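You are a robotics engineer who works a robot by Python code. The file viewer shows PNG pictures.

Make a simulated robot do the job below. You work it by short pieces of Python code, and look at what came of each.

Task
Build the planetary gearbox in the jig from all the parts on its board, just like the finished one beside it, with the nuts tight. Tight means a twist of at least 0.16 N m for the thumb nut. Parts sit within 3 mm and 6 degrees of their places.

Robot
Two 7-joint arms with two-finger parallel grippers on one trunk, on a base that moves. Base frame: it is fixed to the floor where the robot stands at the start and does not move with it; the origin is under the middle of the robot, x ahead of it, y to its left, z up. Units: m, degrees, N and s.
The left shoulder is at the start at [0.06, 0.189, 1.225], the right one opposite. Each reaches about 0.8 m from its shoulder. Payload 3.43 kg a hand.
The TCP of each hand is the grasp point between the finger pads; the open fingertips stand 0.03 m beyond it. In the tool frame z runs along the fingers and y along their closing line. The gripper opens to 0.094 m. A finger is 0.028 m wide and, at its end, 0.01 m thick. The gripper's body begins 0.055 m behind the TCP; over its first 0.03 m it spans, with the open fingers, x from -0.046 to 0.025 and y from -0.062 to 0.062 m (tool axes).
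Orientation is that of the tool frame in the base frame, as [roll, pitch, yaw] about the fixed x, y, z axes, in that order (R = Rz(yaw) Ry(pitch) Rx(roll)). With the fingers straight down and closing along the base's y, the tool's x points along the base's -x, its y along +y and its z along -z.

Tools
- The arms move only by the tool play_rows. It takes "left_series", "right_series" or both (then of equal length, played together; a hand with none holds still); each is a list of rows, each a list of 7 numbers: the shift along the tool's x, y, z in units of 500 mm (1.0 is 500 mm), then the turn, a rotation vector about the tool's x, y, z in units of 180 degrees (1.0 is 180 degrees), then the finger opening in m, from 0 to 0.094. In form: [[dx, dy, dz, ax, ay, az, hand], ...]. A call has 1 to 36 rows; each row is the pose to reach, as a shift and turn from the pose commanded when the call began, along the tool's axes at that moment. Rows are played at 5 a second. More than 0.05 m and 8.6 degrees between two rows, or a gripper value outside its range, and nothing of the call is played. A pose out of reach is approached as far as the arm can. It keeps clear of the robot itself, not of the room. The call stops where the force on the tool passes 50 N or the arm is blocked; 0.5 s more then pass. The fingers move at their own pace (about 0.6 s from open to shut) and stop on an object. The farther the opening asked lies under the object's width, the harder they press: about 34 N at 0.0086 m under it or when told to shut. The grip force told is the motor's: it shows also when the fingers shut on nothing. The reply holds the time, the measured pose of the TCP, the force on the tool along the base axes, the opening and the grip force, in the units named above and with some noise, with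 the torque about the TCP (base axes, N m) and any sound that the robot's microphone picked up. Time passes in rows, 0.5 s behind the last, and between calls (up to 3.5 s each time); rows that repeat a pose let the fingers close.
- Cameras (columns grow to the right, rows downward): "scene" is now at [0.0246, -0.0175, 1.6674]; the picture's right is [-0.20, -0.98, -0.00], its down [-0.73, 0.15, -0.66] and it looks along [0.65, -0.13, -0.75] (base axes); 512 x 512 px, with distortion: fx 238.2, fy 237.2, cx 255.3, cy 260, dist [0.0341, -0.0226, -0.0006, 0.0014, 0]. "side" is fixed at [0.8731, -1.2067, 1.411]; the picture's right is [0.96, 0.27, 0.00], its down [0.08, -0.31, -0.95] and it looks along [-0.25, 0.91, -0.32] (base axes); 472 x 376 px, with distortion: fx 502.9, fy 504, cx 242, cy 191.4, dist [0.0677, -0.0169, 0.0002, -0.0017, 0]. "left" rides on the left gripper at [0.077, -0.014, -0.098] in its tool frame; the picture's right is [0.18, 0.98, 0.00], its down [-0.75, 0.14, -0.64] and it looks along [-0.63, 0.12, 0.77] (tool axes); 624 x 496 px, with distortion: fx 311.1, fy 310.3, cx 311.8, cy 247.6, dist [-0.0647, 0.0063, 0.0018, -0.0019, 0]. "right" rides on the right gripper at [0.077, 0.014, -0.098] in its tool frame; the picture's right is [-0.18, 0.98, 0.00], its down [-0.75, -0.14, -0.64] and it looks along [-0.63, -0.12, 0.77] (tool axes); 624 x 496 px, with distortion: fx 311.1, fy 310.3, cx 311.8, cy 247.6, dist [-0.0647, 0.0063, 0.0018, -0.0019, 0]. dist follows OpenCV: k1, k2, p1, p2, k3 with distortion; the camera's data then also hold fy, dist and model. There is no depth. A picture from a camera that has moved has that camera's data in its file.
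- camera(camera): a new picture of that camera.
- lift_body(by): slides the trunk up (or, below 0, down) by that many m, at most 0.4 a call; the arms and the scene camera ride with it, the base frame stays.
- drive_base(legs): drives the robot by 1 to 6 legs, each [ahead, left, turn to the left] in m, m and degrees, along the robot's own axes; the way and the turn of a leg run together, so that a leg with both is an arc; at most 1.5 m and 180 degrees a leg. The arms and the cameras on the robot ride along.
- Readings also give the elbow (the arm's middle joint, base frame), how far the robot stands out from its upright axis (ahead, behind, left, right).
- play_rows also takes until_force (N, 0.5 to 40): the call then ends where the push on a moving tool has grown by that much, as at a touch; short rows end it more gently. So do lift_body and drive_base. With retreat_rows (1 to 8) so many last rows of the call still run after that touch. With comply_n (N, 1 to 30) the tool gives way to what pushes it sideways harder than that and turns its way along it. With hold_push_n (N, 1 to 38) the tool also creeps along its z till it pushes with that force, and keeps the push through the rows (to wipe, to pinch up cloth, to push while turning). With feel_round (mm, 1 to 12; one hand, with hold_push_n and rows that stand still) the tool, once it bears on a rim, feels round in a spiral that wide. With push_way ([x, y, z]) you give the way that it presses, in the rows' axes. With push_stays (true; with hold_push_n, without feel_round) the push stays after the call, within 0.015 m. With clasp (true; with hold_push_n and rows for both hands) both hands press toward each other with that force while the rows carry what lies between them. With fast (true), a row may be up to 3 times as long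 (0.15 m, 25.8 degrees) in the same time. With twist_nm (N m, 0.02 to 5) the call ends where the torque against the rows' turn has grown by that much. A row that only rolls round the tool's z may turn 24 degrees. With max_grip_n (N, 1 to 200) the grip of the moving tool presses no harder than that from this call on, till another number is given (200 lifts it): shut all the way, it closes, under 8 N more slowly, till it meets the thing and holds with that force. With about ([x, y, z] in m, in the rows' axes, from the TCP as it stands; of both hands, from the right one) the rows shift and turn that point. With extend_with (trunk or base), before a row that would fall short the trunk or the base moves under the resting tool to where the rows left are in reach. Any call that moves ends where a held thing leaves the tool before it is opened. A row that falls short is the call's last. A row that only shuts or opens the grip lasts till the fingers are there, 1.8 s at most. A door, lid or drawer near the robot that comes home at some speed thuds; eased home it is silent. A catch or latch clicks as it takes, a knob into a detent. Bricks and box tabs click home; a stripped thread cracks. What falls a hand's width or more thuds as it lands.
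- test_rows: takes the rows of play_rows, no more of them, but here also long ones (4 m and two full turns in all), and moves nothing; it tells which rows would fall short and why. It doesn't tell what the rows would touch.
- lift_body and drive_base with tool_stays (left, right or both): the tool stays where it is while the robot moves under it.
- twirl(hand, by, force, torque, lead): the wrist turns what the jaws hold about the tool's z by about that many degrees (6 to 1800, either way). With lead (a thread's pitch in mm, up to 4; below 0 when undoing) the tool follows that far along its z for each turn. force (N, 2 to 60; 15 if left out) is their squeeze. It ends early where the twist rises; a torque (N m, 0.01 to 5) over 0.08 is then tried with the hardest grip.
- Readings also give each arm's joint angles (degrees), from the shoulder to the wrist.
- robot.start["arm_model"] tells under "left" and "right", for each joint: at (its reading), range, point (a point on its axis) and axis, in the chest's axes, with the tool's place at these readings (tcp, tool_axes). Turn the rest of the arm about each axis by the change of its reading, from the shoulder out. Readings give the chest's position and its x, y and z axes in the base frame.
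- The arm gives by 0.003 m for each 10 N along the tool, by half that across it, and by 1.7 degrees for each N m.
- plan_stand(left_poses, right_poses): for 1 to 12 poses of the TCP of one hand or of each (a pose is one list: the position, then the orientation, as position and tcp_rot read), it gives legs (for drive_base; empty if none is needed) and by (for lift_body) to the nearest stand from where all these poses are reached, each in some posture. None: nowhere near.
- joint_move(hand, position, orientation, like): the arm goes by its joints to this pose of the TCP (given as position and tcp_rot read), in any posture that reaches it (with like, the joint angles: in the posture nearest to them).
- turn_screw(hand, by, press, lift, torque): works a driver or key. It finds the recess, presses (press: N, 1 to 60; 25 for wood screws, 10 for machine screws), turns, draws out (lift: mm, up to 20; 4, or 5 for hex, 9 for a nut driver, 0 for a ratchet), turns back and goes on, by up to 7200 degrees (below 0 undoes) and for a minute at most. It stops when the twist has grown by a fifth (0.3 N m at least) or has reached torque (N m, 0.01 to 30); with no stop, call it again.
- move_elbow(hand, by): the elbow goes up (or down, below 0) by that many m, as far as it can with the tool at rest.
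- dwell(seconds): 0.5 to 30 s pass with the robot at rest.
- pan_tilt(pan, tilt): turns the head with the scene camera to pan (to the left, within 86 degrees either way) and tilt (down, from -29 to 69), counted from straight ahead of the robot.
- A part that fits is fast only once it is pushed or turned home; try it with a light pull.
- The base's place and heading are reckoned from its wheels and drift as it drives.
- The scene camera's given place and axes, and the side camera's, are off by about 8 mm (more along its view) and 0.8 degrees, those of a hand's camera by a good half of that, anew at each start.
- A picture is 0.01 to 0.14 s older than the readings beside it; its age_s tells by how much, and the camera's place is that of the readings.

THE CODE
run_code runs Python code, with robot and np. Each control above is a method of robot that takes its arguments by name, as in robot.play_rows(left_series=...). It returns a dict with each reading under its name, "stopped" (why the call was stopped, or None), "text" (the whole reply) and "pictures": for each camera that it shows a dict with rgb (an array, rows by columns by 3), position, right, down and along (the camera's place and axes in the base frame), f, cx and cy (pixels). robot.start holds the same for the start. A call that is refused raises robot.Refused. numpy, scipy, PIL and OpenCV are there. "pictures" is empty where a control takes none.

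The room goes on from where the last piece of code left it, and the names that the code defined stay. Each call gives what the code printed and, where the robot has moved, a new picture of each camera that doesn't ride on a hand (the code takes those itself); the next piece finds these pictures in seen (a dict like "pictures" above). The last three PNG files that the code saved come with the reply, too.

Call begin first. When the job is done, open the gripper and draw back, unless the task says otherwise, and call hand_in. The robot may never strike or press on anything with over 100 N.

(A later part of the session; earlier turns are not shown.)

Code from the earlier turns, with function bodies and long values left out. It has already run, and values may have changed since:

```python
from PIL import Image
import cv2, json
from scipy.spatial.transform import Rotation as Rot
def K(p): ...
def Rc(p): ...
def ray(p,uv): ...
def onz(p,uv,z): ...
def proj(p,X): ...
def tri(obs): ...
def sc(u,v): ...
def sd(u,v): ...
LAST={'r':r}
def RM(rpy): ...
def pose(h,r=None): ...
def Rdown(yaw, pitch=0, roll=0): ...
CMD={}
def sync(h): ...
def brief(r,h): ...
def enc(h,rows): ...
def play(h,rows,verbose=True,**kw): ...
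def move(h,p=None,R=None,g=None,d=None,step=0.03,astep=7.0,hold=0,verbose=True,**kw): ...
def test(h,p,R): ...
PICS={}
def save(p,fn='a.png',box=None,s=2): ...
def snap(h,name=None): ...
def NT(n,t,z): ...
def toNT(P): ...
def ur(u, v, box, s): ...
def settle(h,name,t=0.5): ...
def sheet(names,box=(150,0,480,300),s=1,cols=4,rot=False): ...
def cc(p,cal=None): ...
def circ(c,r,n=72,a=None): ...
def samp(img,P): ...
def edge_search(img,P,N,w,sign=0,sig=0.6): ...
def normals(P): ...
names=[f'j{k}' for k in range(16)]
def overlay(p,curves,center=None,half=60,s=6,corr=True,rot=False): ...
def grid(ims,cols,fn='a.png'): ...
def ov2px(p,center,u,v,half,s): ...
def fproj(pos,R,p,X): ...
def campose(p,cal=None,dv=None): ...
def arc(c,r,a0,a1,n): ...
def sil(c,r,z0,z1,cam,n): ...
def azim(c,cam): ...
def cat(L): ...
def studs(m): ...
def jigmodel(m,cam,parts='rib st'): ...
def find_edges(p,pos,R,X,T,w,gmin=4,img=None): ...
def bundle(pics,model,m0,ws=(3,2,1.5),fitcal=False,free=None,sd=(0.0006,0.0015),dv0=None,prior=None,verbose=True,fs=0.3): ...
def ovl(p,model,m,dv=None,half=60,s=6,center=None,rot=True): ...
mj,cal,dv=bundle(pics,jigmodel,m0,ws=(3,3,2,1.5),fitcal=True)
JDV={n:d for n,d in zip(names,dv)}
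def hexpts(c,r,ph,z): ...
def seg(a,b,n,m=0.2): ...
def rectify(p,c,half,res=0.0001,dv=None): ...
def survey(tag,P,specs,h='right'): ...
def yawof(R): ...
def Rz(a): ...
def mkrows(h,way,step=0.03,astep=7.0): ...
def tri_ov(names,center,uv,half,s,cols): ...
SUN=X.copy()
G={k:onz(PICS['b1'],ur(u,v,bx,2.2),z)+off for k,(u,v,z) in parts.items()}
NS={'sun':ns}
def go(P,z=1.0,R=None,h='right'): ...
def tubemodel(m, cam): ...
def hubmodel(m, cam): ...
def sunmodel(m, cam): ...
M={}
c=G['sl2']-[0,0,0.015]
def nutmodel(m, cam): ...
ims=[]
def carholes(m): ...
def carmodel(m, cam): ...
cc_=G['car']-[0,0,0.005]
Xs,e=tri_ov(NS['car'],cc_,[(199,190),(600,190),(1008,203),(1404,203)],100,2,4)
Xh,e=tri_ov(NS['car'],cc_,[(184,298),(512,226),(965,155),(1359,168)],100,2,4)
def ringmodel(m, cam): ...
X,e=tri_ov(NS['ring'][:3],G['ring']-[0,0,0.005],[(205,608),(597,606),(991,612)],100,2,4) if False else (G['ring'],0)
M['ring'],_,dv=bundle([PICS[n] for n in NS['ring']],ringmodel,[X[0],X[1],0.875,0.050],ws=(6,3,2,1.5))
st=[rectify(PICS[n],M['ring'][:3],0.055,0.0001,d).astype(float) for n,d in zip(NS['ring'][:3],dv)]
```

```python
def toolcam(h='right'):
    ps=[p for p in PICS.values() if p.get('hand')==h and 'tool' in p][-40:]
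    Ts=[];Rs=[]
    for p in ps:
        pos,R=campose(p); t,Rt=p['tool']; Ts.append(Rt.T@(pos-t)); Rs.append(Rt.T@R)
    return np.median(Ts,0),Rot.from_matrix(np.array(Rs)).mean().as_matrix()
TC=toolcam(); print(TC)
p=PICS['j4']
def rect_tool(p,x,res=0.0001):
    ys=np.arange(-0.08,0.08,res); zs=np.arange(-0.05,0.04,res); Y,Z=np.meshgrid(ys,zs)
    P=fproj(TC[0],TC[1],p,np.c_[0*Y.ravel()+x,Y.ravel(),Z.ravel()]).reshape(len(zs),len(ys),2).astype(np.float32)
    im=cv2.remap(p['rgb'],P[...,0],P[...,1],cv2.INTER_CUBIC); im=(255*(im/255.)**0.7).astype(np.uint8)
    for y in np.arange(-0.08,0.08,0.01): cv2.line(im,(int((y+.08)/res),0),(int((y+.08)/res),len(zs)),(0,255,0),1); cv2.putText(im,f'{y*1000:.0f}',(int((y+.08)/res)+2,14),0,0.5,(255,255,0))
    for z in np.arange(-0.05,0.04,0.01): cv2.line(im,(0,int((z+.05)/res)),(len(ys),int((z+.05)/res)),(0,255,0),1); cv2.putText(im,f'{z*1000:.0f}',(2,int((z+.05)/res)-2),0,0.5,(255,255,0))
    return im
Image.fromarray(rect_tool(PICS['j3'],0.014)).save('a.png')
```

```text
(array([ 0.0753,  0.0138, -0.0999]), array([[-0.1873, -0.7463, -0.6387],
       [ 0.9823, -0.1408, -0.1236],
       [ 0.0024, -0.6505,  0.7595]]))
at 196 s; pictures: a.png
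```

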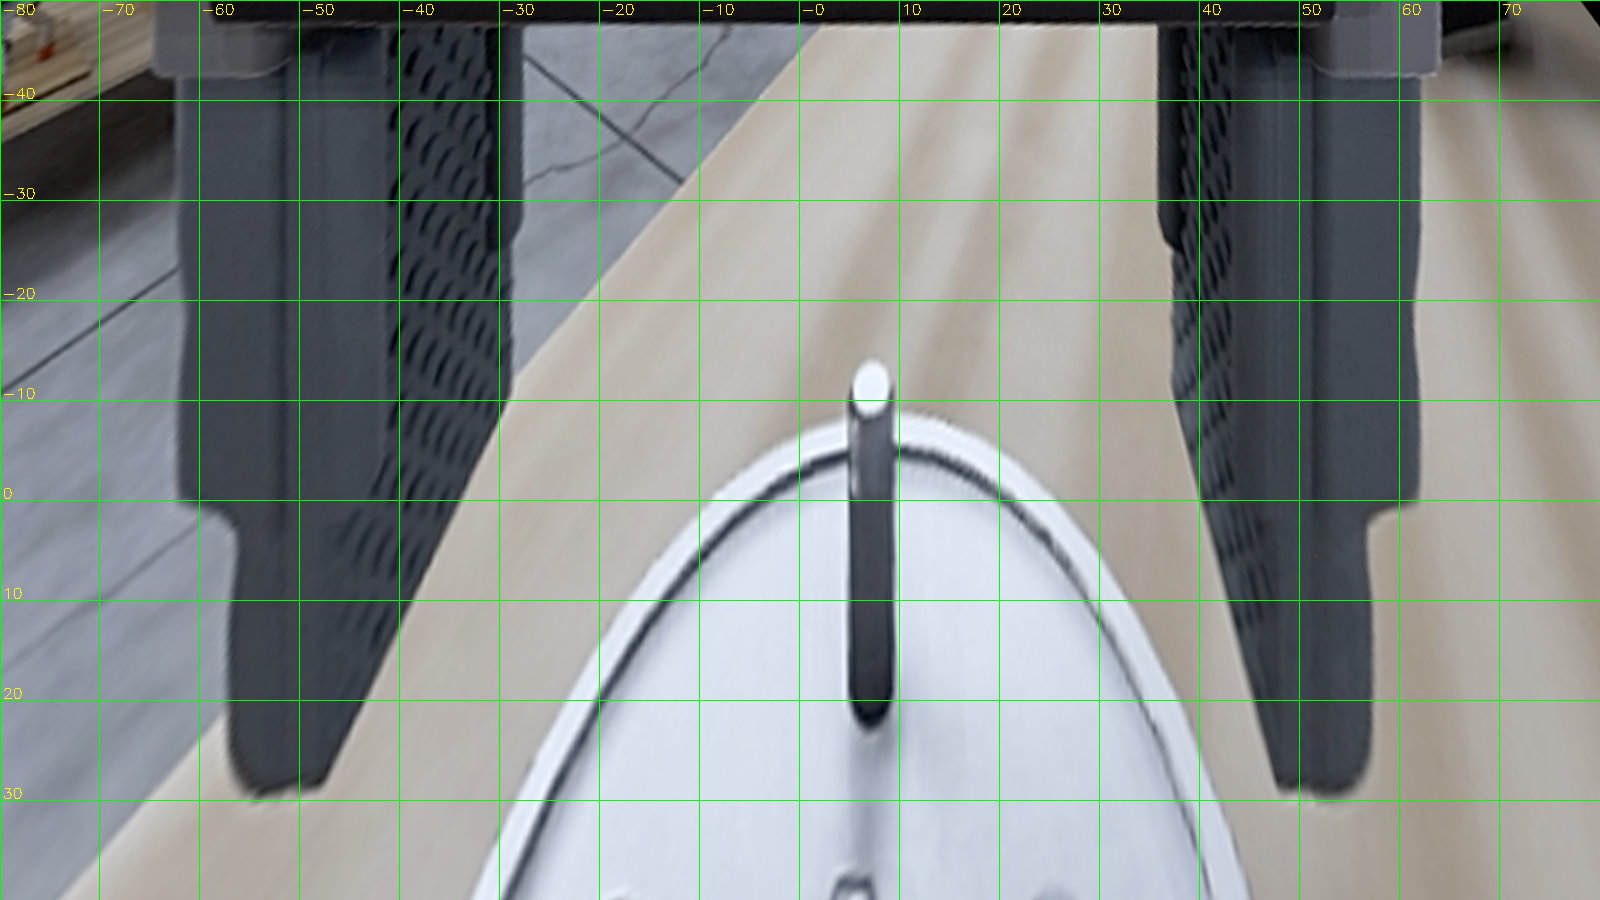

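```python
def fmean(t=0.6,h='right'):
    r=robot.dwell(seconds=t); LAST['r']=r; return np.array(r[h+'_force']),np.array(r[h+'_wrist_torque']),np.array(r[h+'_position'])
go(M['ring'],0.97,Rdown(16.8)); move('right',g=0.01,hold=3,verbose=False)
move('right',[M['ring'][0],M['ring'][1],0.900],step=0.015)
print(fmean())
for i in range(8):
    z=0.896-0.001*i
    r=move('right',[M['ring'][0],M['ring'][1],z],verbose=False); F,T,P=fmean(1.0); print(round(z,4),P,F)
    if F[2]>3: break
move('right',d=[0,0,0.06])
```

```text
t200.4 pos [ 0.717  -0.1141  0.9061] rot [179.8, 0.2, -163.5] F [-0.1, -1.7, 16.3] T [0.14, 0.03, -0.01] w 0.0091 ff 0.0 | right joints allow a turn about the tool's z of: [160.0, -180.0]
(array([-0.6, -3. , 16.2]), array([ 0.1 ,  0.02, -0.01]), array([ 0.717 , -0.1141,  0.9061]))
0.896 [ 0.717  -0.1142  0.906 ] [-0.8 -2.7 26.5]
t203.4 pos [ 0.7191 -0.1156  0.9564] rot [-180.0, 0.0, -163.5] F [-0.9, 0.1, 0.6] T [0.0, -0.01, 0.02] w 0.0097 ff 0.1 | right joints allow a turn about the tool's z of: [160.0, -180.0]
at 203 s; pictures: scene, side
```

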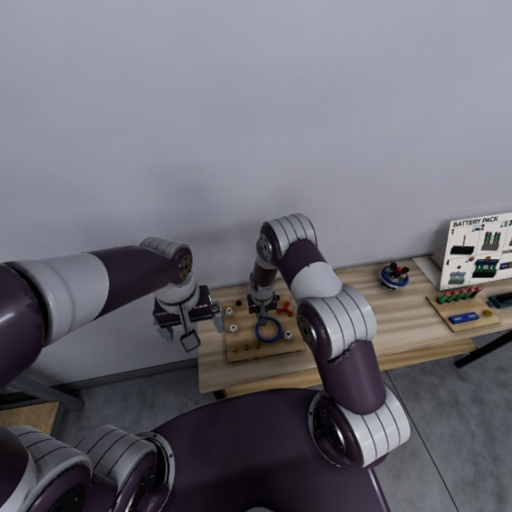

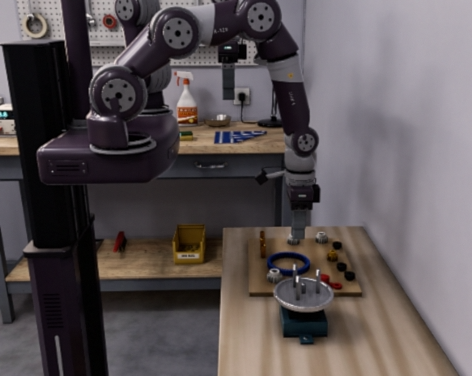

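```python
p=settle('right','t1'); save(np.rot90(p['rgb'],2),'a.png',box=(0,100,624,496),s=2.2)
Image.fromarray(rect_tool(p,0.014)).save('b.png')
save(seen['side'],'c.png',box=(230,190,400,350),s=6)
```

```text
at 204 s; pictures: scene, side, a.png, b.png, c.png
```

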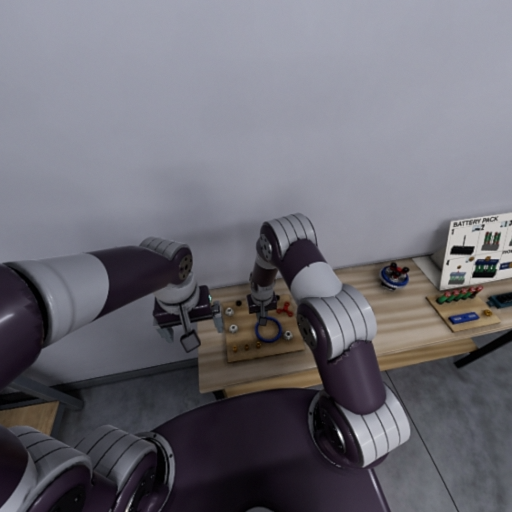

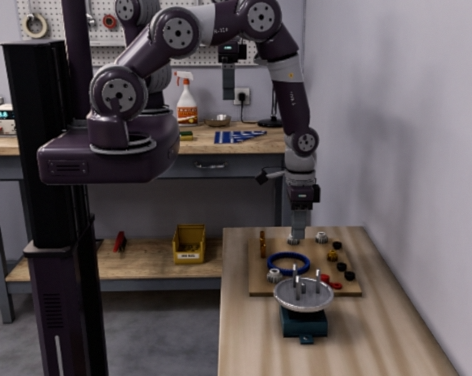

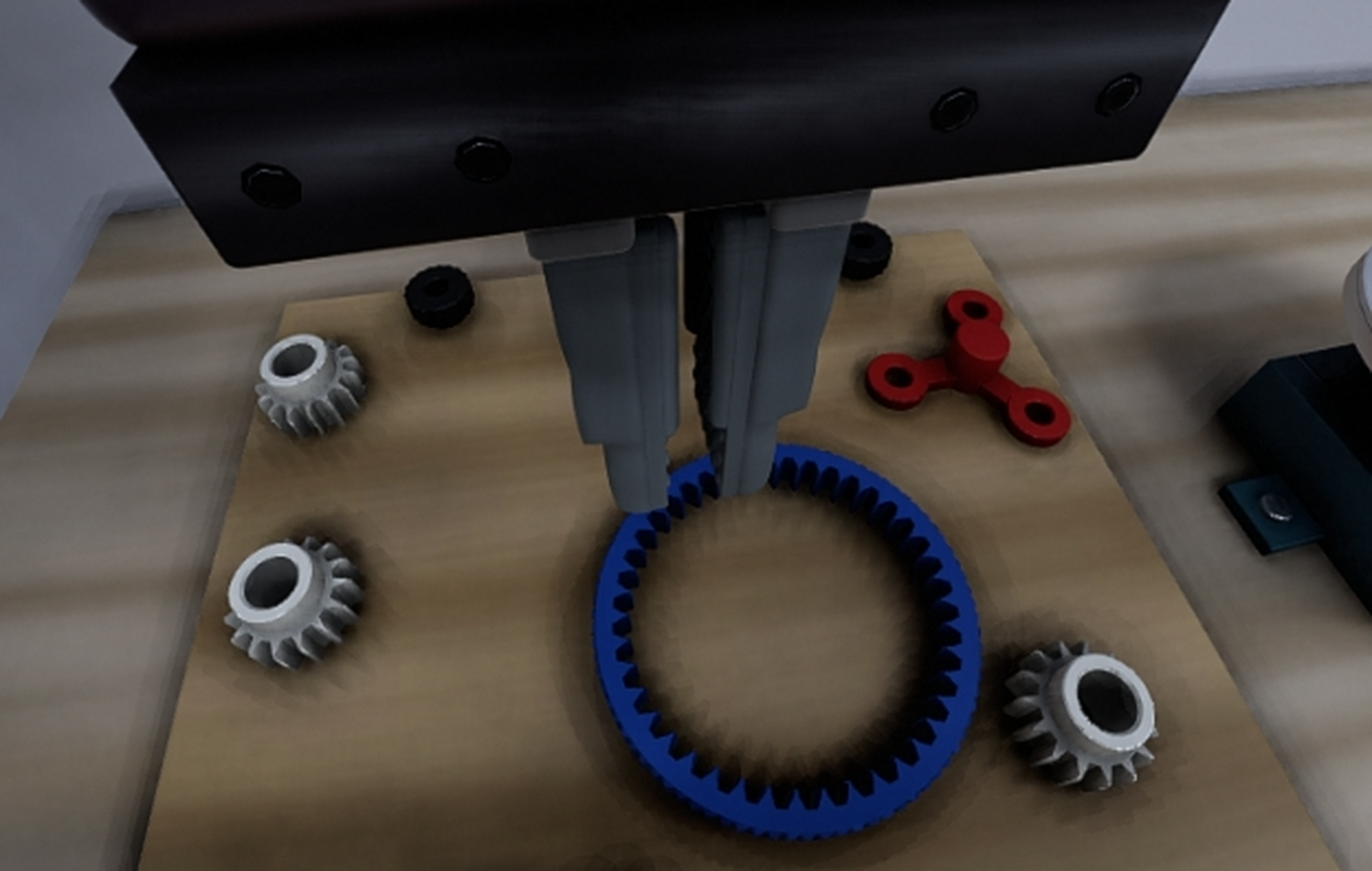

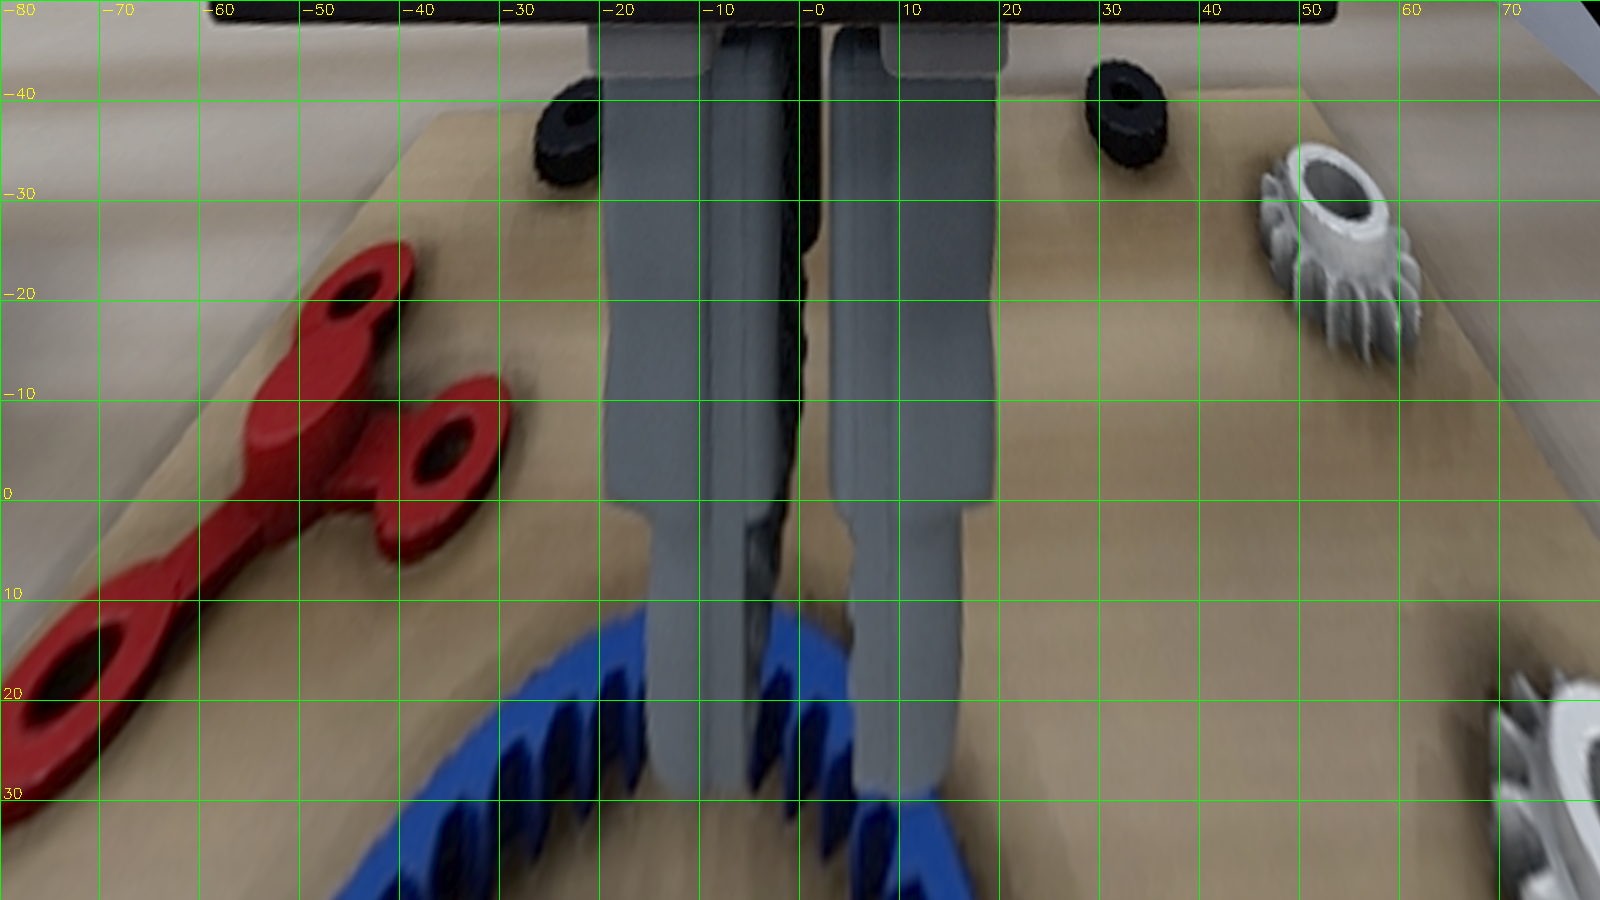

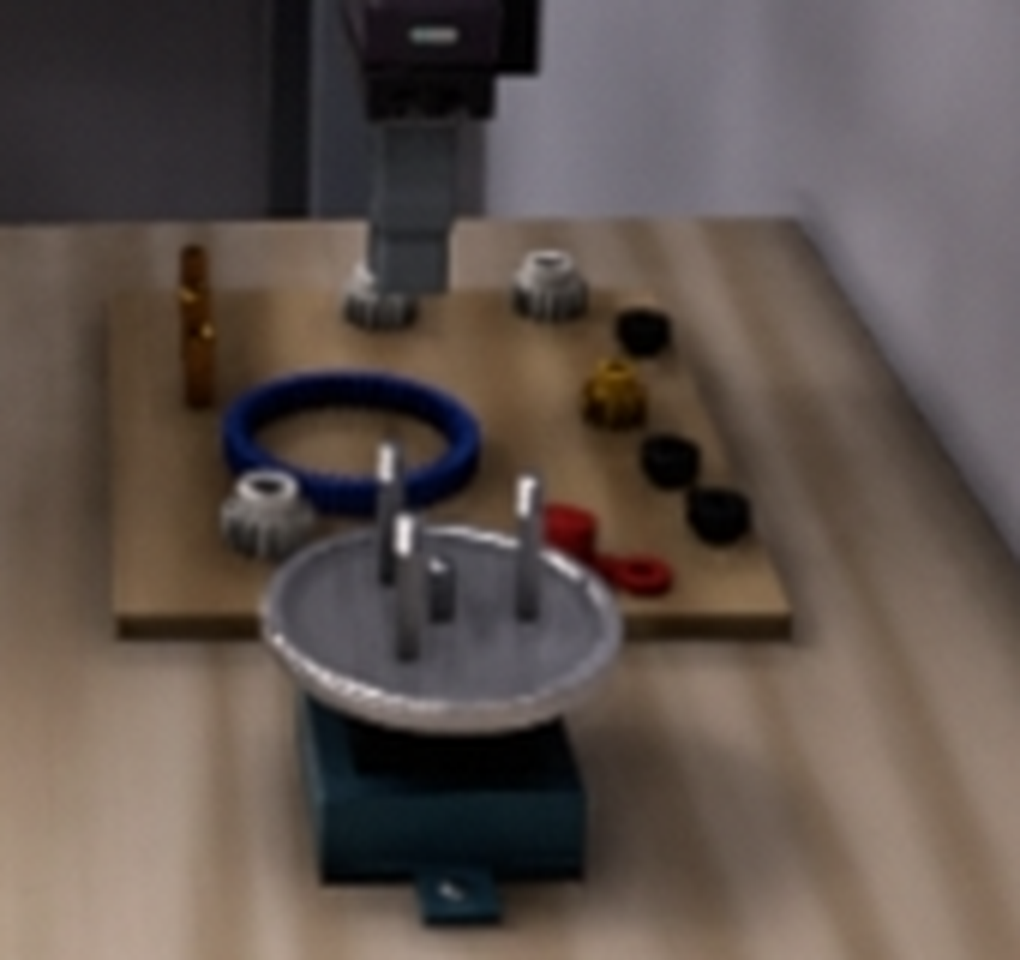

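```python
q=cc(p); c=np.mean([onz(q,ur(u,v,(0,100),2.2),0.8747) for u,v in [(594,640),(981,640)]],0); print(c)
mr,_,dv=bundle([p],ringmodel,[c[0],c[1],0.8747,0.05],ws=(8,4,2,1.5),free=[0,1]); print(mr[:2]-M['ring'][:2], toNT(mr[:3]-M['ring'][:3]))
print(M['ring'],G['ring'])
m3,_,dv=bundle([p],hubmodel,M['pl3'],ws=(5,3,2,1.5),free=[0,1]); print(m3-M['pl3'])
print(LAST['r']['text'])
```

```text
[ 0.6946 -0.1458  0.8747]
med res [0.72] 
m [ 695.11 -145.13  874.7    50.  ] 
sig [0.62 0.62]
[-0.0218 -0.0288] [-0.0292 -0.0213  0.    ]
[ 0.7169 -0.1163  0.8747  0.05  ] [ 0.7144 -0.1172  0.875 ]
med res [0.1] 
m [ 683.92 -217.74  885.76   10.57    6.79] 
sig [0.64 0.68]
[0.0005 0.0002 0.     0.     0.    ]
time: 203.9
left_position: [0.513, 0.0158, 1.2581]
left_tcp_rot: [180.0, -0.1, -163.1]
left_force: [0.0, 0.8, -0.4]
left_mean force: [0.0, 0.0, 0.3]
left_wrist_torque: [0.0, 0.01, -0.02]
left_gripper_width: 0.094
left_finger_force: 0.2
left_joint angles: [-29.1, -5.6, 1.8, 130.0, 0.0, 53.8, 29.1]
left_elbow: [0.2766, 0.0658, 1.5935]
right_position: [0.7189, -0.1156, 0.9566]
right_tcp_rot: [-180.0, -0.1, -163.5]
right_force: [0.1, 0.0, -1.0]
right_mean force: [-0.1, -0.08, 0.0]
right_wrist_torque: [0.02, -0.02, 0.01]
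right_gripper_width: 0.0097
right_finger_force: 0.1
right_joint angles: [-10.7, 46.7, 21.0, 96.9, 0.2, 15.4, 11.1]
right_elbow: [0.6264, -0.1659, 1.413]
trunk travel left (down, up): [-0.849, 0.141]
robot x, y, heading: [0.2664, -0.1296, 17.3]
stands out: [0.481, 0.262, 0.278, 0.265]
chest position: [0.2691, -0.1304, 1.2758]
chest axes: [[0.9562, 0.2927, -0.0009], [-0.2927, 0.9562, -0.0001], [0.0009, 0.0003, 1.0]]
head pan, tilt: [-11.5, 48.5]
at 204 s; pictures: none, as the robot has not moved
```

```python
def shaftmodel(m,cam): # x,y,r,phase,zbot,ztop
    H=hexpts(m,m[2],m[3],m[4]); H2=hexpts(m,m[2],m[3],m[5]); L=[]
    H0=hexpts(mj,0.0046,np.radians(-14),0.92)
    vis=[]
    for k in range(6):
        mid=(H0[k]+H0[(k+1)%6])/2; nrm=mid[:2]-mj[:2]; nrm/=np.linalg.norm(nrm); d=cam[:2]-mid[:2]; d/=np.linalg.norm(d); vis.append(nrm@d)
    for k in range(6):
        if vis[k]>0.3: L.append(seg(H[k],H[(k+1)%6],5,0.2))
        if vis[k]<-0.3: L.append(seg(H2[k],H2[(k+1)%6],3,0.25))
        if vis[k]*vis[k-1]<0: L.append(seg(H[k],H2[k],6,0.15))
    return cat(L)
nn=names[:12]
ms,_,dv=bundle([PICS[n] for n in nn],shaftmodel,[mj[0],mj[1],0.0046,np.radians(-14),0.9205,0.939],ws=(2,1.5,1.5),dv0=[JDV[n] for n in nn])
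print(np.degrees(ms[3]),np.degrees(mj[6]),np.degrees(M['sun'][5]))
grid([ovl(PICS[n],shaftmodel,ms,d,half=20,s=9) for n,d in list(zip(nn,dv))[:8]],4)
```

```text
med res [0.05 0.1  0.07 0.11 0.14 0.1  0.12 0.08 0.11 0.11 0.2  0.13] 
m [ 767.51 -356.12    4.58 -244.4   920.    939.15] 
sig [ 0.2   0.19  0.03 19.13  0.52  0.48]
-14.003302509838655 16.215592849249525 32.846145243782885
at 204 s; pictures: a.png
```

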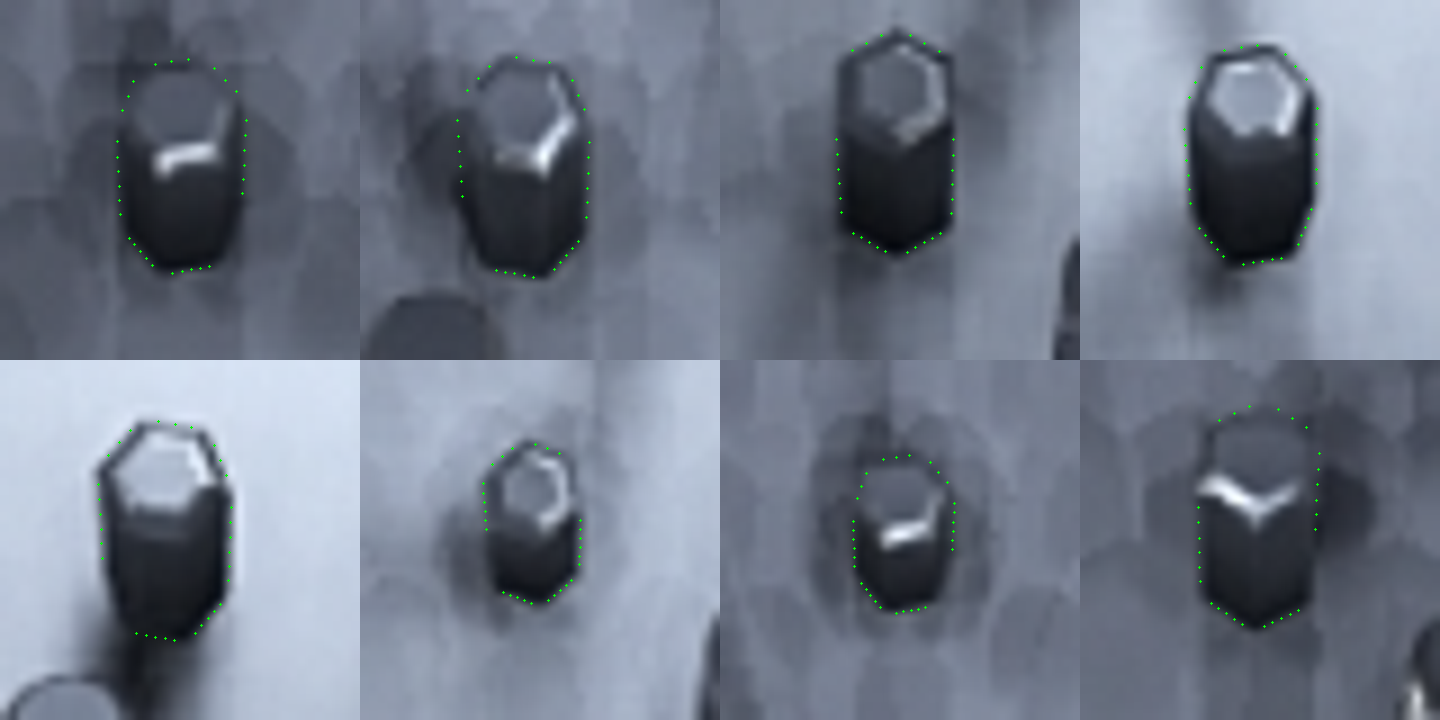

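```python
H='right'
def rotv(R): return Rot.from_matrix(R).as_rotvec()
def fine(P,R,n=3,tol=0.0003,h='right',**kw):
    P=np.array(P,float)
    for i in range(n):
        LAST['r']=robot.dwell(seconds=0.5); pm,Rm=pose(h); e=P-pm; er=rotv(R@Rm.T)
        if np.linalg.norm(e)<tol and np.degrees(np.linalg.norm(er))<0.2: break
        move(h,CMD[h][0]+e,Rot.from_rotvec(er).as_matrix()@CMD[h][1],verbose=False,**kw)
    LAST['r']=robot.dwell(seconds=0.5); pm,Rm=pose(h)
    return np.round((pm-P)*1000,2),np.round(np.degrees(rotv(Rm@R.T)),2)
def fit1(p,model,m,free,ws=(4,2.5,1.5),**kw):
    m,_,dv=bundle([p],model,m,ws=ws,free=free,sd=(1e-6,1e-6),**kw); return m
move(H,d=[0,0,0.02],g=0.034,verbose=False)
s=M['sun']; Y=32.8
go(s,0.975,Rdown(Y)); move(H,[s[0],s[1],0.930],verbose=False)
print(fine([s[0],s[1],0.930],Rdown(Y)))
p=snap(H,'g1'); m=fit1(p,sunmodel,s,[0,1,5]); print((m-s)[:2]*1000,np.degrees(m[5]))
grid([ovl(p,sunmodel,m,half=70,s=6)],1)
```

```text
(array([0.24, 0.18, 0.5 ]), array([-0.17, -0.11, -0.4 ]))
med res [0.14] 
m [796.88 -84.48 884.82   8.06   5.01 582.56] 
sig [ 0.06  0.05 53.32]
[-1.9745  0.695 ] 33.378077386021914
at 210 s; pictures: scene, side, a.png
```

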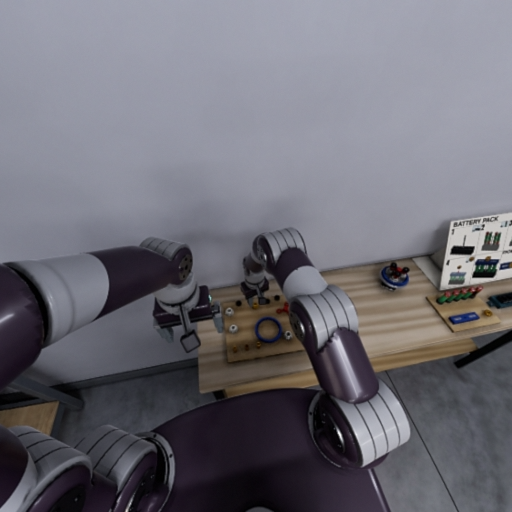

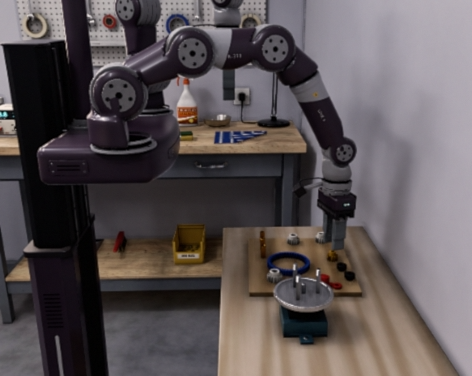

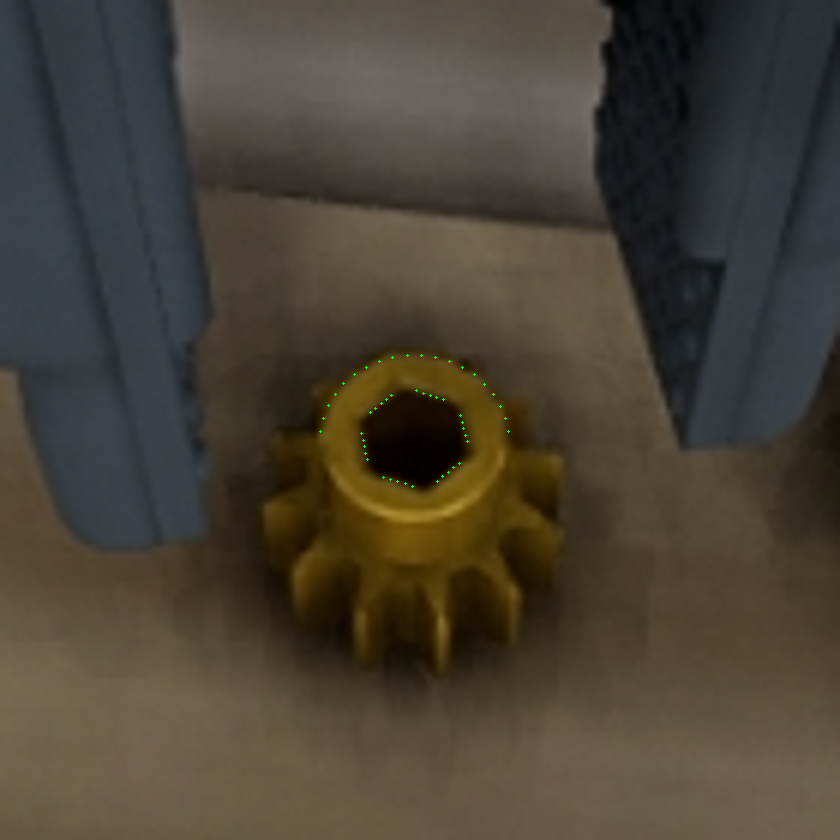

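```python
def intool(p,X):
    t,R=p['tool']; return R.T@(np.array(X[:3])-t)*1000
tgt=np.array([m[0],m[1],0.9075])
pm,Rm=pose(H)
r=move(H,d=tgt-pm,step=0.005,until_force=4)
p=settle(H,'g2'); m=fit1(p,sunmodel,m,[0,1,5]); print(intool(p,m),np.degrees(m[5]),p['tool'][0],LAST['r']['right_tcp_rot'])
grid([ovl(p,sunmodel,m,half=70,s=6)],1)
```

```text
t211.3 pos [ 0.7973 -0.0836  0.9076] rot [-179.8, -0.1, -147.6] F [0.6, -0.1, 0.6] T [0.0, 0.0, -0.03] w 0.0345 ff 0.0 | right joints allow a turn about the tool's z of: [170.0, -160.0]
med res [0.13] 
m [798.23 -84.41 884.82   8.06   5.01 580.49] 
sig [ 0.06  0.05 51.09]
[-0.4372 -1.1605 22.9887] 33.25984905542221 [ 0.7972 -0.0836  0.9078] [-179.8, 0.0, -147.6]
at 212 s; pictures: scene, side, a.png
```

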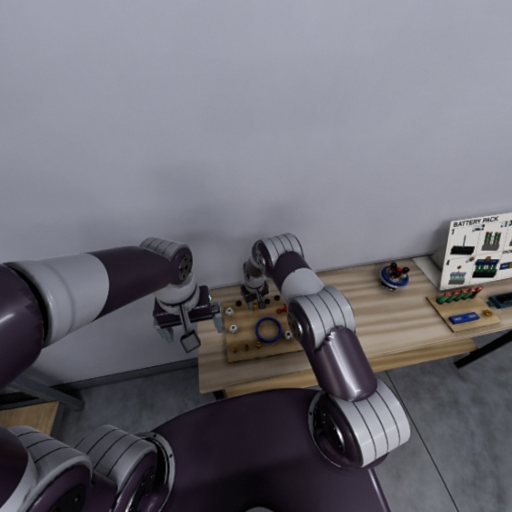

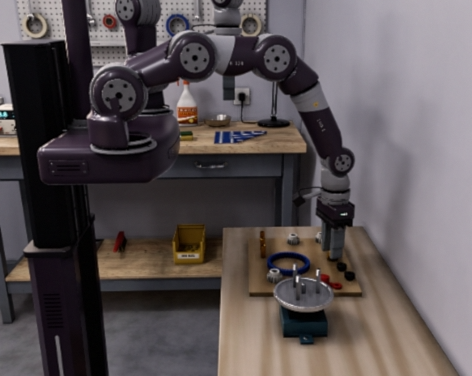

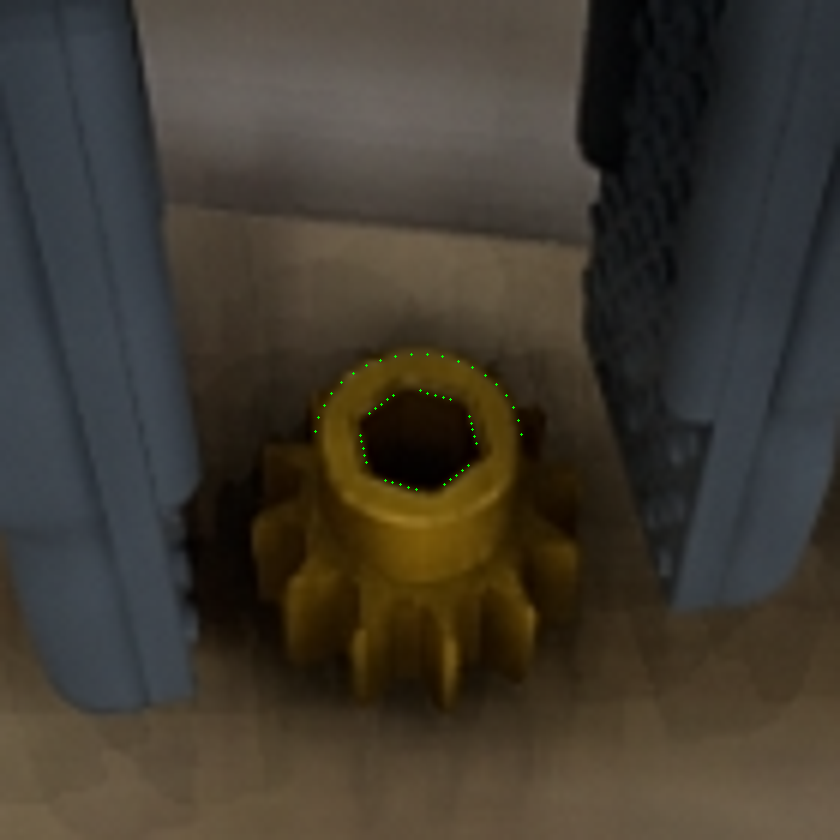

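```python
t,R=p['tool']; e=np.array([m[0],m[1],t[2]])-t
move(H,d=e,g=0.022,hold=1,verbose=False)
r=move(H,g=0.0,hold=3,max_grip_n=20)
p=settle(H,'g3'); m1=fit1(p,sunmodel,m,[0,1,5]); print(intool(p,m1),np.degrees(m1[5])-yawof(p['tool'][1]))
r=move(H,d=[0,0,0.03],step=0.008)
p2=settle(H,'g4'); m2=m1.copy(); m2[:3]=p2['tool'][0]+p2['tool'][1]@intool(p,m1)/1000
m2=fit1(p2,sunmodel,m2,[0,1,5]); print(intool(p2,m2),np.degrees(m2[5])-yawof(p2['tool'][1]))
grid([ovl(p,sunmodel,m1,half=60,s=6),ovl(p2,sunmodel,m2,half=60,s=6)],2)
```

```text
t213.9 pos [ 0.7971 -0.0854  0.9075] rot [-179.7, 0.0, -147.6] F [-1.1, -0.5, 1.0] T [0.0, -0.01, 0.06] w 0.0132 ff 19.6 | right joints allow a turn about the tool's z of: [170.0, -160.0]
med res [0.24] 
m [799.17 -84.84 884.82   8.06   5.01 566.12] 
sig [ 0.07  0.08 63.71]
[-1.9922 -0.5993 22.6879] 0.03647048853528645
t215.6 pos [ 0.7994 -0.0854  0.9355] rot [-179.7, 0.0, -147.6] F [-0.5, 0.7, 0.6] T [0.03, -0.03, 0.01] w 0.0132 ff 19.7 | right joints allow a turn about the tool's z of: [170.0, -160.0]
med res [0.24] 
m [799.6  -85.31 912.62   8.06   5.01 516.26] 
sig [ 0.07  0.07 61.49]
[ 0.0027  0.1088 22.6842] -2.8206718195765568
at 216 s; pictures: scene, side, a.png
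```

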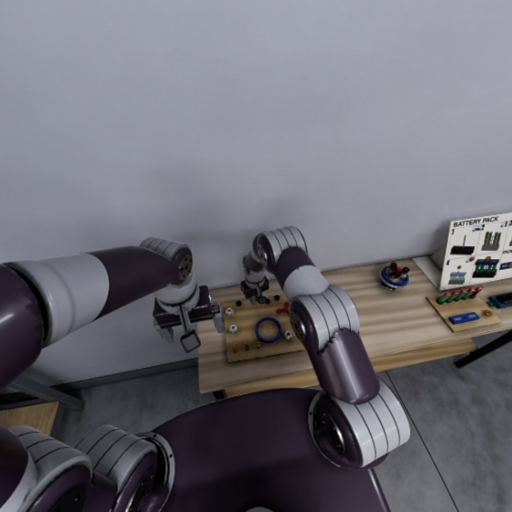

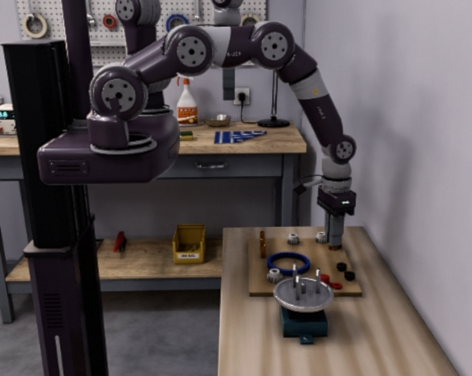

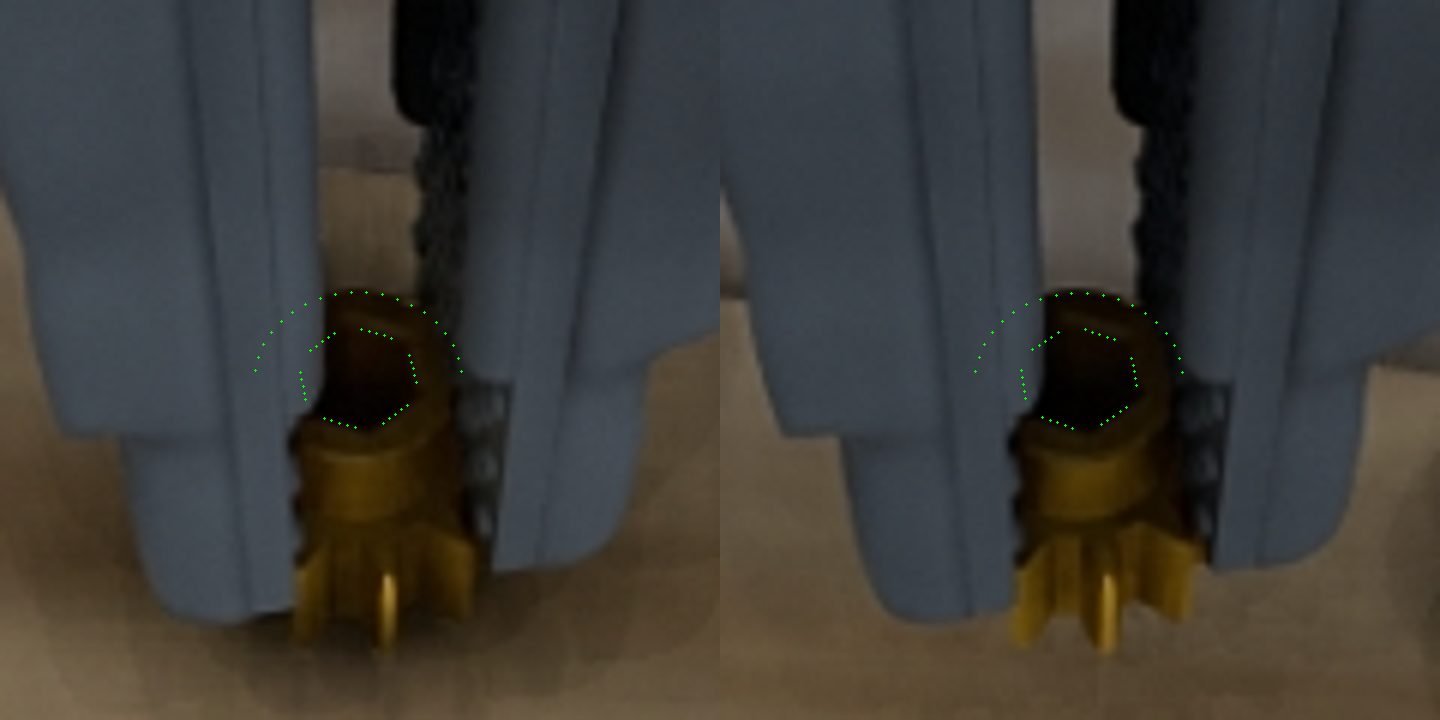

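```python
for n in ['j0','j3','j5','j7','j14','sun0','sun3','t1','g1','g2','g3','g4']:
    p=PICS[n]; t,R=p['tool']; print(n,np.round(R.T@(p['position']-t)*1000,2),np.round(np.degrees(rotv(R.T@Rc(p)@TC[1].T)),2))
print(m1,m2, fproj(*campose(PICS['g3']),PICS['g3'],m1[None,:3]), fproj(*campose(PICS['g4']),PICS['g4'],m2[None,:3]))
```

```text
j0 [ 76.3   15.07 -97.36] [-0.25  0.65 -0.21]
j3 [ 77.51  14.4  -96.23] [-0.26  0.7  -0.15]
j5 [ 77.44  16.06 -97.56] [-0.3   0.62 -0.23]
j7 [ 76.43  14.74 -97.1 ] [-0.14  0.67 -0.1 ]
j14 [ 75.46  13.51 -97.95] [-0.16  0.56 -0.1 ]
sun0 [ 77.33  15.29 -99.02] [-0.18  0.63 -0.16]
sun3 [ 76.64  14.99 -98.12] [-0.22  0.54 -0.17]
t1 [ 77.29  13.56 -96.37] [-0.32  0.43 -0.13]
g1 [ 77.29  15.79 -96.76] [-0.33  0.67 -0.25]
g2 [ 77.88  14.85 -98.25] [-0.3   0.62 -0.15]
g3 [ 76.26  14.25 -98.48] [-0.19  0.58 -0.13]
g4 [ 78.22  14.89 -98.68] [-0.22  0.62 -0.16]
[ 0.7992 -0.0848  0.8848  0.0081  0.005   0.5661] [ 0.7996 -0.0853  0.9126  0.0081  0.005   0.5163] [[313.7584 202.5707]] [[313.6401 202.4853]]
at 216 s; pictures: none, as the robot has not moved
```

```python
rows_=[]
for n in names:
    p=PICS[n]; pos,R=campose(p,None,JDV[n]); Rt=R@TC[1].T; tt=pos-Rt@TC[0]
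    pos0,R0=campose(p); Rt0=R0@TC[1].T; t0=pos0-Rt0@TC[0]
    rows_.append(np.r_[tt-p['cmd'][0],tt-p['tool'][0],tt-t0,rotv(Rt@p['cmd'][1].T),rotv(Rt@p['tool'][1].T),rotv(Rt@Rt0.T)]*1000)
    print(n,np.round(rows_[-1],1))
A=np.array(rows_); A=np.delete(A,13,0); print(np.round(A.mean(0),2)); print(np.round(A.std(0),2))
```

```text
j0 [ 1.1 -0.6  0.5  0.2  0.6  0.8  0.1 -0.2  1.1  4.9  1.2  1.7 -0.6  1.4 -0.  -0.5  0.6 -0.3]
j1 [ 2.2 -0.9 -0.2  1.1 -0.9  0.4  0.3 -0.5 -0.2 -0.5 -3.2 -1.7 -0.7  0.7 -1.7 -0.9  0.4  0.2]
j2 [ 1.6 -0.8  0.7  0.7 -0.1 -0.   0.2 -0.   0.3  0.2  3.4  3.1  1.8  0.3 -2.2 -0.5 -0.4  0.4]
j3 [ 1.4 -0.1  0.2  0.6  0.2 -0.8  0.4 -0.7  0.7  2.2  0.9  4.6  1.8 -0.8 -0.6  0.2 -0.2  0.3]
j4 [ 1.4 -1.3 -0.1  0.6 -0.5 -0.1  0.1  0.1  0.1  3.   0.2  1.  -0.5  1.9 -0.8 -0.5 -0.9  0.1]
j5 [ 2.1 -0.1 -0.4  0.3  0.6  0.1 -1.2 -0.5  0.2  0.8  0.7  2.4 -0.9  0.2  0.6 -1.3  1.   0. ]
j6 [ 0.4 -0.4  0.2  0.1  1.   0.8 -0.7 -0.4 -0.3  3.5 -0.9  2.5  0.2 -1.9  0.8  0.   0.1 -0.4]
j7 [ 0.8 -0.5 -0.6  0.3  1.4 -0.2  0.2  1.3  0.4  2.   4.6  0.2 -1.3 -1.5 -1.5  0.6 -0.5  0.1]
j8 [ 0.9 -0.4 -0.5  0.2  1.3 -0.2 -0.1 -0.3 -0.3 -1.6  1.9 -1.4 -1.6  1.9  0.4 -1.1 -0.1 -0.2]
j9 [ 1.  -0.6  0.  -0.5 -1.3  0.   0.3 -0.2 -0.6  0.2 -0.1 -1.4 -1.2  1.   0.4 -1.6  0.4  0.1]
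j10 [ 0.7 -0.9  1.1  0.2  1.   0.4  0.1 -0.2  0.2  1.5 -4.8 -1.7 -0.1 -1.2  1.8  0.2 -0.4 -0.2]
j11 [ 0.4  0.3 -0.5 -0.2  0.3 -0.2 -0.3  0.7  0.5  4.8 -0.8  6.6  1.1 -0.1  1.9  0.5  0.1 -0.1]
j12 [ 0.2  1.2 -0.2  0.5  0.3 -0.3  0.5 -0.1 -0.4  4.7  2.3  0.2 -0.3 -1.  -0.3  0.7 -0.8  0. ]
j13 [ 1.2  0.8  0.4 -0.1  0.5 -0.  -0.3 -0.2 -0.  -0.6  2.9 -0.3 -0.6  2.9 -0.3 -0.2 -0.2  0.1]
j14 [ 1.3 -0.2  0.5  0.1 -0.7  0.1  0.1  0.9 -0.8 -1.9  6.   4.4 -0.8  0.2 -2.1  0.2  0.3 -0. ]
j15 [ 0.8  0.5  1.1 -0.2  0.3  0.6  0.4  0.5 -0.9 -5.7  4.2  0.9 -1.4 -0.   1.2 -0.2 -0.4 -0.2]
[ 1.08 -0.31  0.12  0.26  0.24  0.09  0.02  0.01  0.    1.2   1.05  1.43 -0.29  0.07 -0.15 -0.27 -0.05 -0.  ]
[0.56 0.61 0.54 0.38 0.78 0.44 0.44 0.55 0.55 2.82 2.8  2.44 1.06 1.15 1.29 0.69 0.52 0.22]
at 216 s; pictures: none, as the robot has not moved
```

```python
def toolcam(h='right'):
    ps=[p for p in PICS.values() if p.get('hand')==h and 'tool' in p and p is not PICS['f1']]
    Ts=[];Rs=[]
    for p in ps:
        pos,R=campose(p); t,Rt=p['tool']; Ts.append(Rt.T@(pos-t)); Rs.append(Rt.T@R)
    return np.mean(Ts,0),Rot.from_matrix(np.array(Rs)).mean().as_matrix()
TC=toolcam(); print(TC[0])
def vtool(p,dv=None):
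    pos,R=campose(p,None,dv); Rt=R@TC[1].T; return pos-Rt@TC[0],Rt
def intool(p,X,dv=None):
    t,R=vtool(p,dv); return R.T@(np.array(X[:3])-t)*1000
def occluded(p,X,dv=None):
    if p.get('hand')!='right': return np.zeros(len(X),bool)
    t,R=vtool(p,dv); Y=(X-t)@R; o=TC[0]; D=Y-o; w=p.get('w',0.094)
    boxes=[([-0.016,w/2-0.0025,-0.06],[0.0165,w/2+0.0165,0.002]),([-0.016,-w/2-0.0165,-0.06],[0.0165,-w/2+0.0025,0.002]),([-0.015,w/2-0.0005,0],[0.015,w/2+0.0115,0.031]),([-0.015,-w/2-0.0115,0],[0.015,-w/2+0.0005,0.031]),([-0.046,-0.065,-0.09],[0.026,0.065,-0.052])]+p.get('boxes',[])
    occ=np.zeros(len(X),bool)
    for lo,hi in boxes:
        a=(np.array(lo)-o)/D; b=(np.array(hi)-o)/D; t0=np.minimum(a,b).max(1); t1=np.maximum(a,b).min(1)
        occ|=(t0<t1)&(t0<0.995)&(t1>0)
    return occ
def find_edges(p,pos,R,X,T,w,gmin=4,img=None):
    P=fproj(pos,R,p,X); D=fproj(pos,R,p,X+1e-4*T)-P; N=np.c_[D[:,1],-D[:,0]]; N/=np.linalg.norm(N,axis=1)[:,None]+1e-12
    if 'imf' not in p: p['imf']=np.sqrt(p['rgb'].astype(float)/255)*255
    E,g,off=edge_search(p['imf'] if img is None else img,P,N,w)
    ok=(g>gmin)&(P[:,1]>3)&(P[:,0]>3)&(P[:,0]<620)&(P[:,1]<492)&(np.abs(off)<w-0.15)&~occluded(p,X)
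    return ok,E,N
def snap(h,name=None):
    r=robot.camera(camera=h); p=r['pictures'][h]
    if h in CMD: p['cmd']=(CMD[h][0].copy(),CMD[h][1].copy()); p['tool']=pose(h); p['hand']=h; p['w']=LAST['r'][h+'_gripper_width']; p['boxes']=list(HELD) if h=='right' else []
    if name: PICS[name]=p
    return p
HELD=[]
PICS['g2']['w']=0.0345;PICS['g3']['w']=PICS['g4']['w']=0.0132
print(intool(PICS['g2'],m),intool(PICS['g3'],m1),intool(PICS['g4'],m2))
def sunmodel2(m,cam):
    X,T=sunmodel(m,cam); az=azim(m,cam); return cat([(X,T),arc(m[:3],m[3]-0.0002,az-1.0,az+1.0,12)])
for n,mm in(('g2',m),('g3',m1),('g4',m2)):
    mm=fit1(PICS[n],sunmodel2,mm,[0,1,5],ws=(2,1.5),verbose=False); print(intool(PICS[n],mm),np.degrees(mm[5])-yawof(vtool(PICS[n])[1]))
HELD=[([-0.015,-0.015,0.022],[0.015,0.015,0.046])]
move(H,d=[0,0,0.1],verbose=False)
go(mj,1.04,Rdown(46.2)); print(fine([mj[0],mj[1],1.025],Rdown(46.2)))
def trackjig(p,model=None,m=None,ws=(4,2.5,1.5),verbose=True):
    _,_,dv=bundle([p],model or jigmodel,mj if m is None else m,ws=ws,free=[],sd=(0.001,0.0012),verbose=False); dv=dv[0]
    t,R=vtool(p,dv)
    if verbose: print('dv',np.round(dv*1000,2),'true tcp',np.round(t*1000,2),'vs cmd',np.round((t-p['cmd'][0])*1000,2),'vs read',np.round((t-p['tool'][0])*1000,2),'tilt',np.round(np.degrees(rotv(R@Rdown(yawof(R)).T))[:2],2),'yaw',round(yawof(R),2))
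    return t,R,dv
p=snap(H,'s1'); t,R,dv=trackjig(p); grid([ovl(p,jigmodel,mj,dv,half=120,s=4)],1)
```

```text
[ 0.0753  0.0139 -0.0999]
[-1.5697 -1.5118 23.4736] [-1.4372 -0.0707 23.4743] [-1.4681 -0.1322 23.6145]
[-1.5564 -1.5259 23.4736] 0.8367345110515529
[-1.4891 -0.016  23.4739] -3.0031217066334364
[-1.5812 -0.0803 23.6142] -3.7452454995333575
(array([-0.99, -0.31, -1.1 ]), array([ 0.07,  0.07, -0.1 ]))
dv [ 0.83  0.36  0.04 -0.27  0.28 -0.01] true tcp [ 766.93 -356.32 1025.15] vs cmd [-2.12  1.25 -1.05] vs read [0.43 0.18 1.25] tilt [0.08 0.14] yaw 46.11
at 225 s; pictures: scene, side, a.png
```

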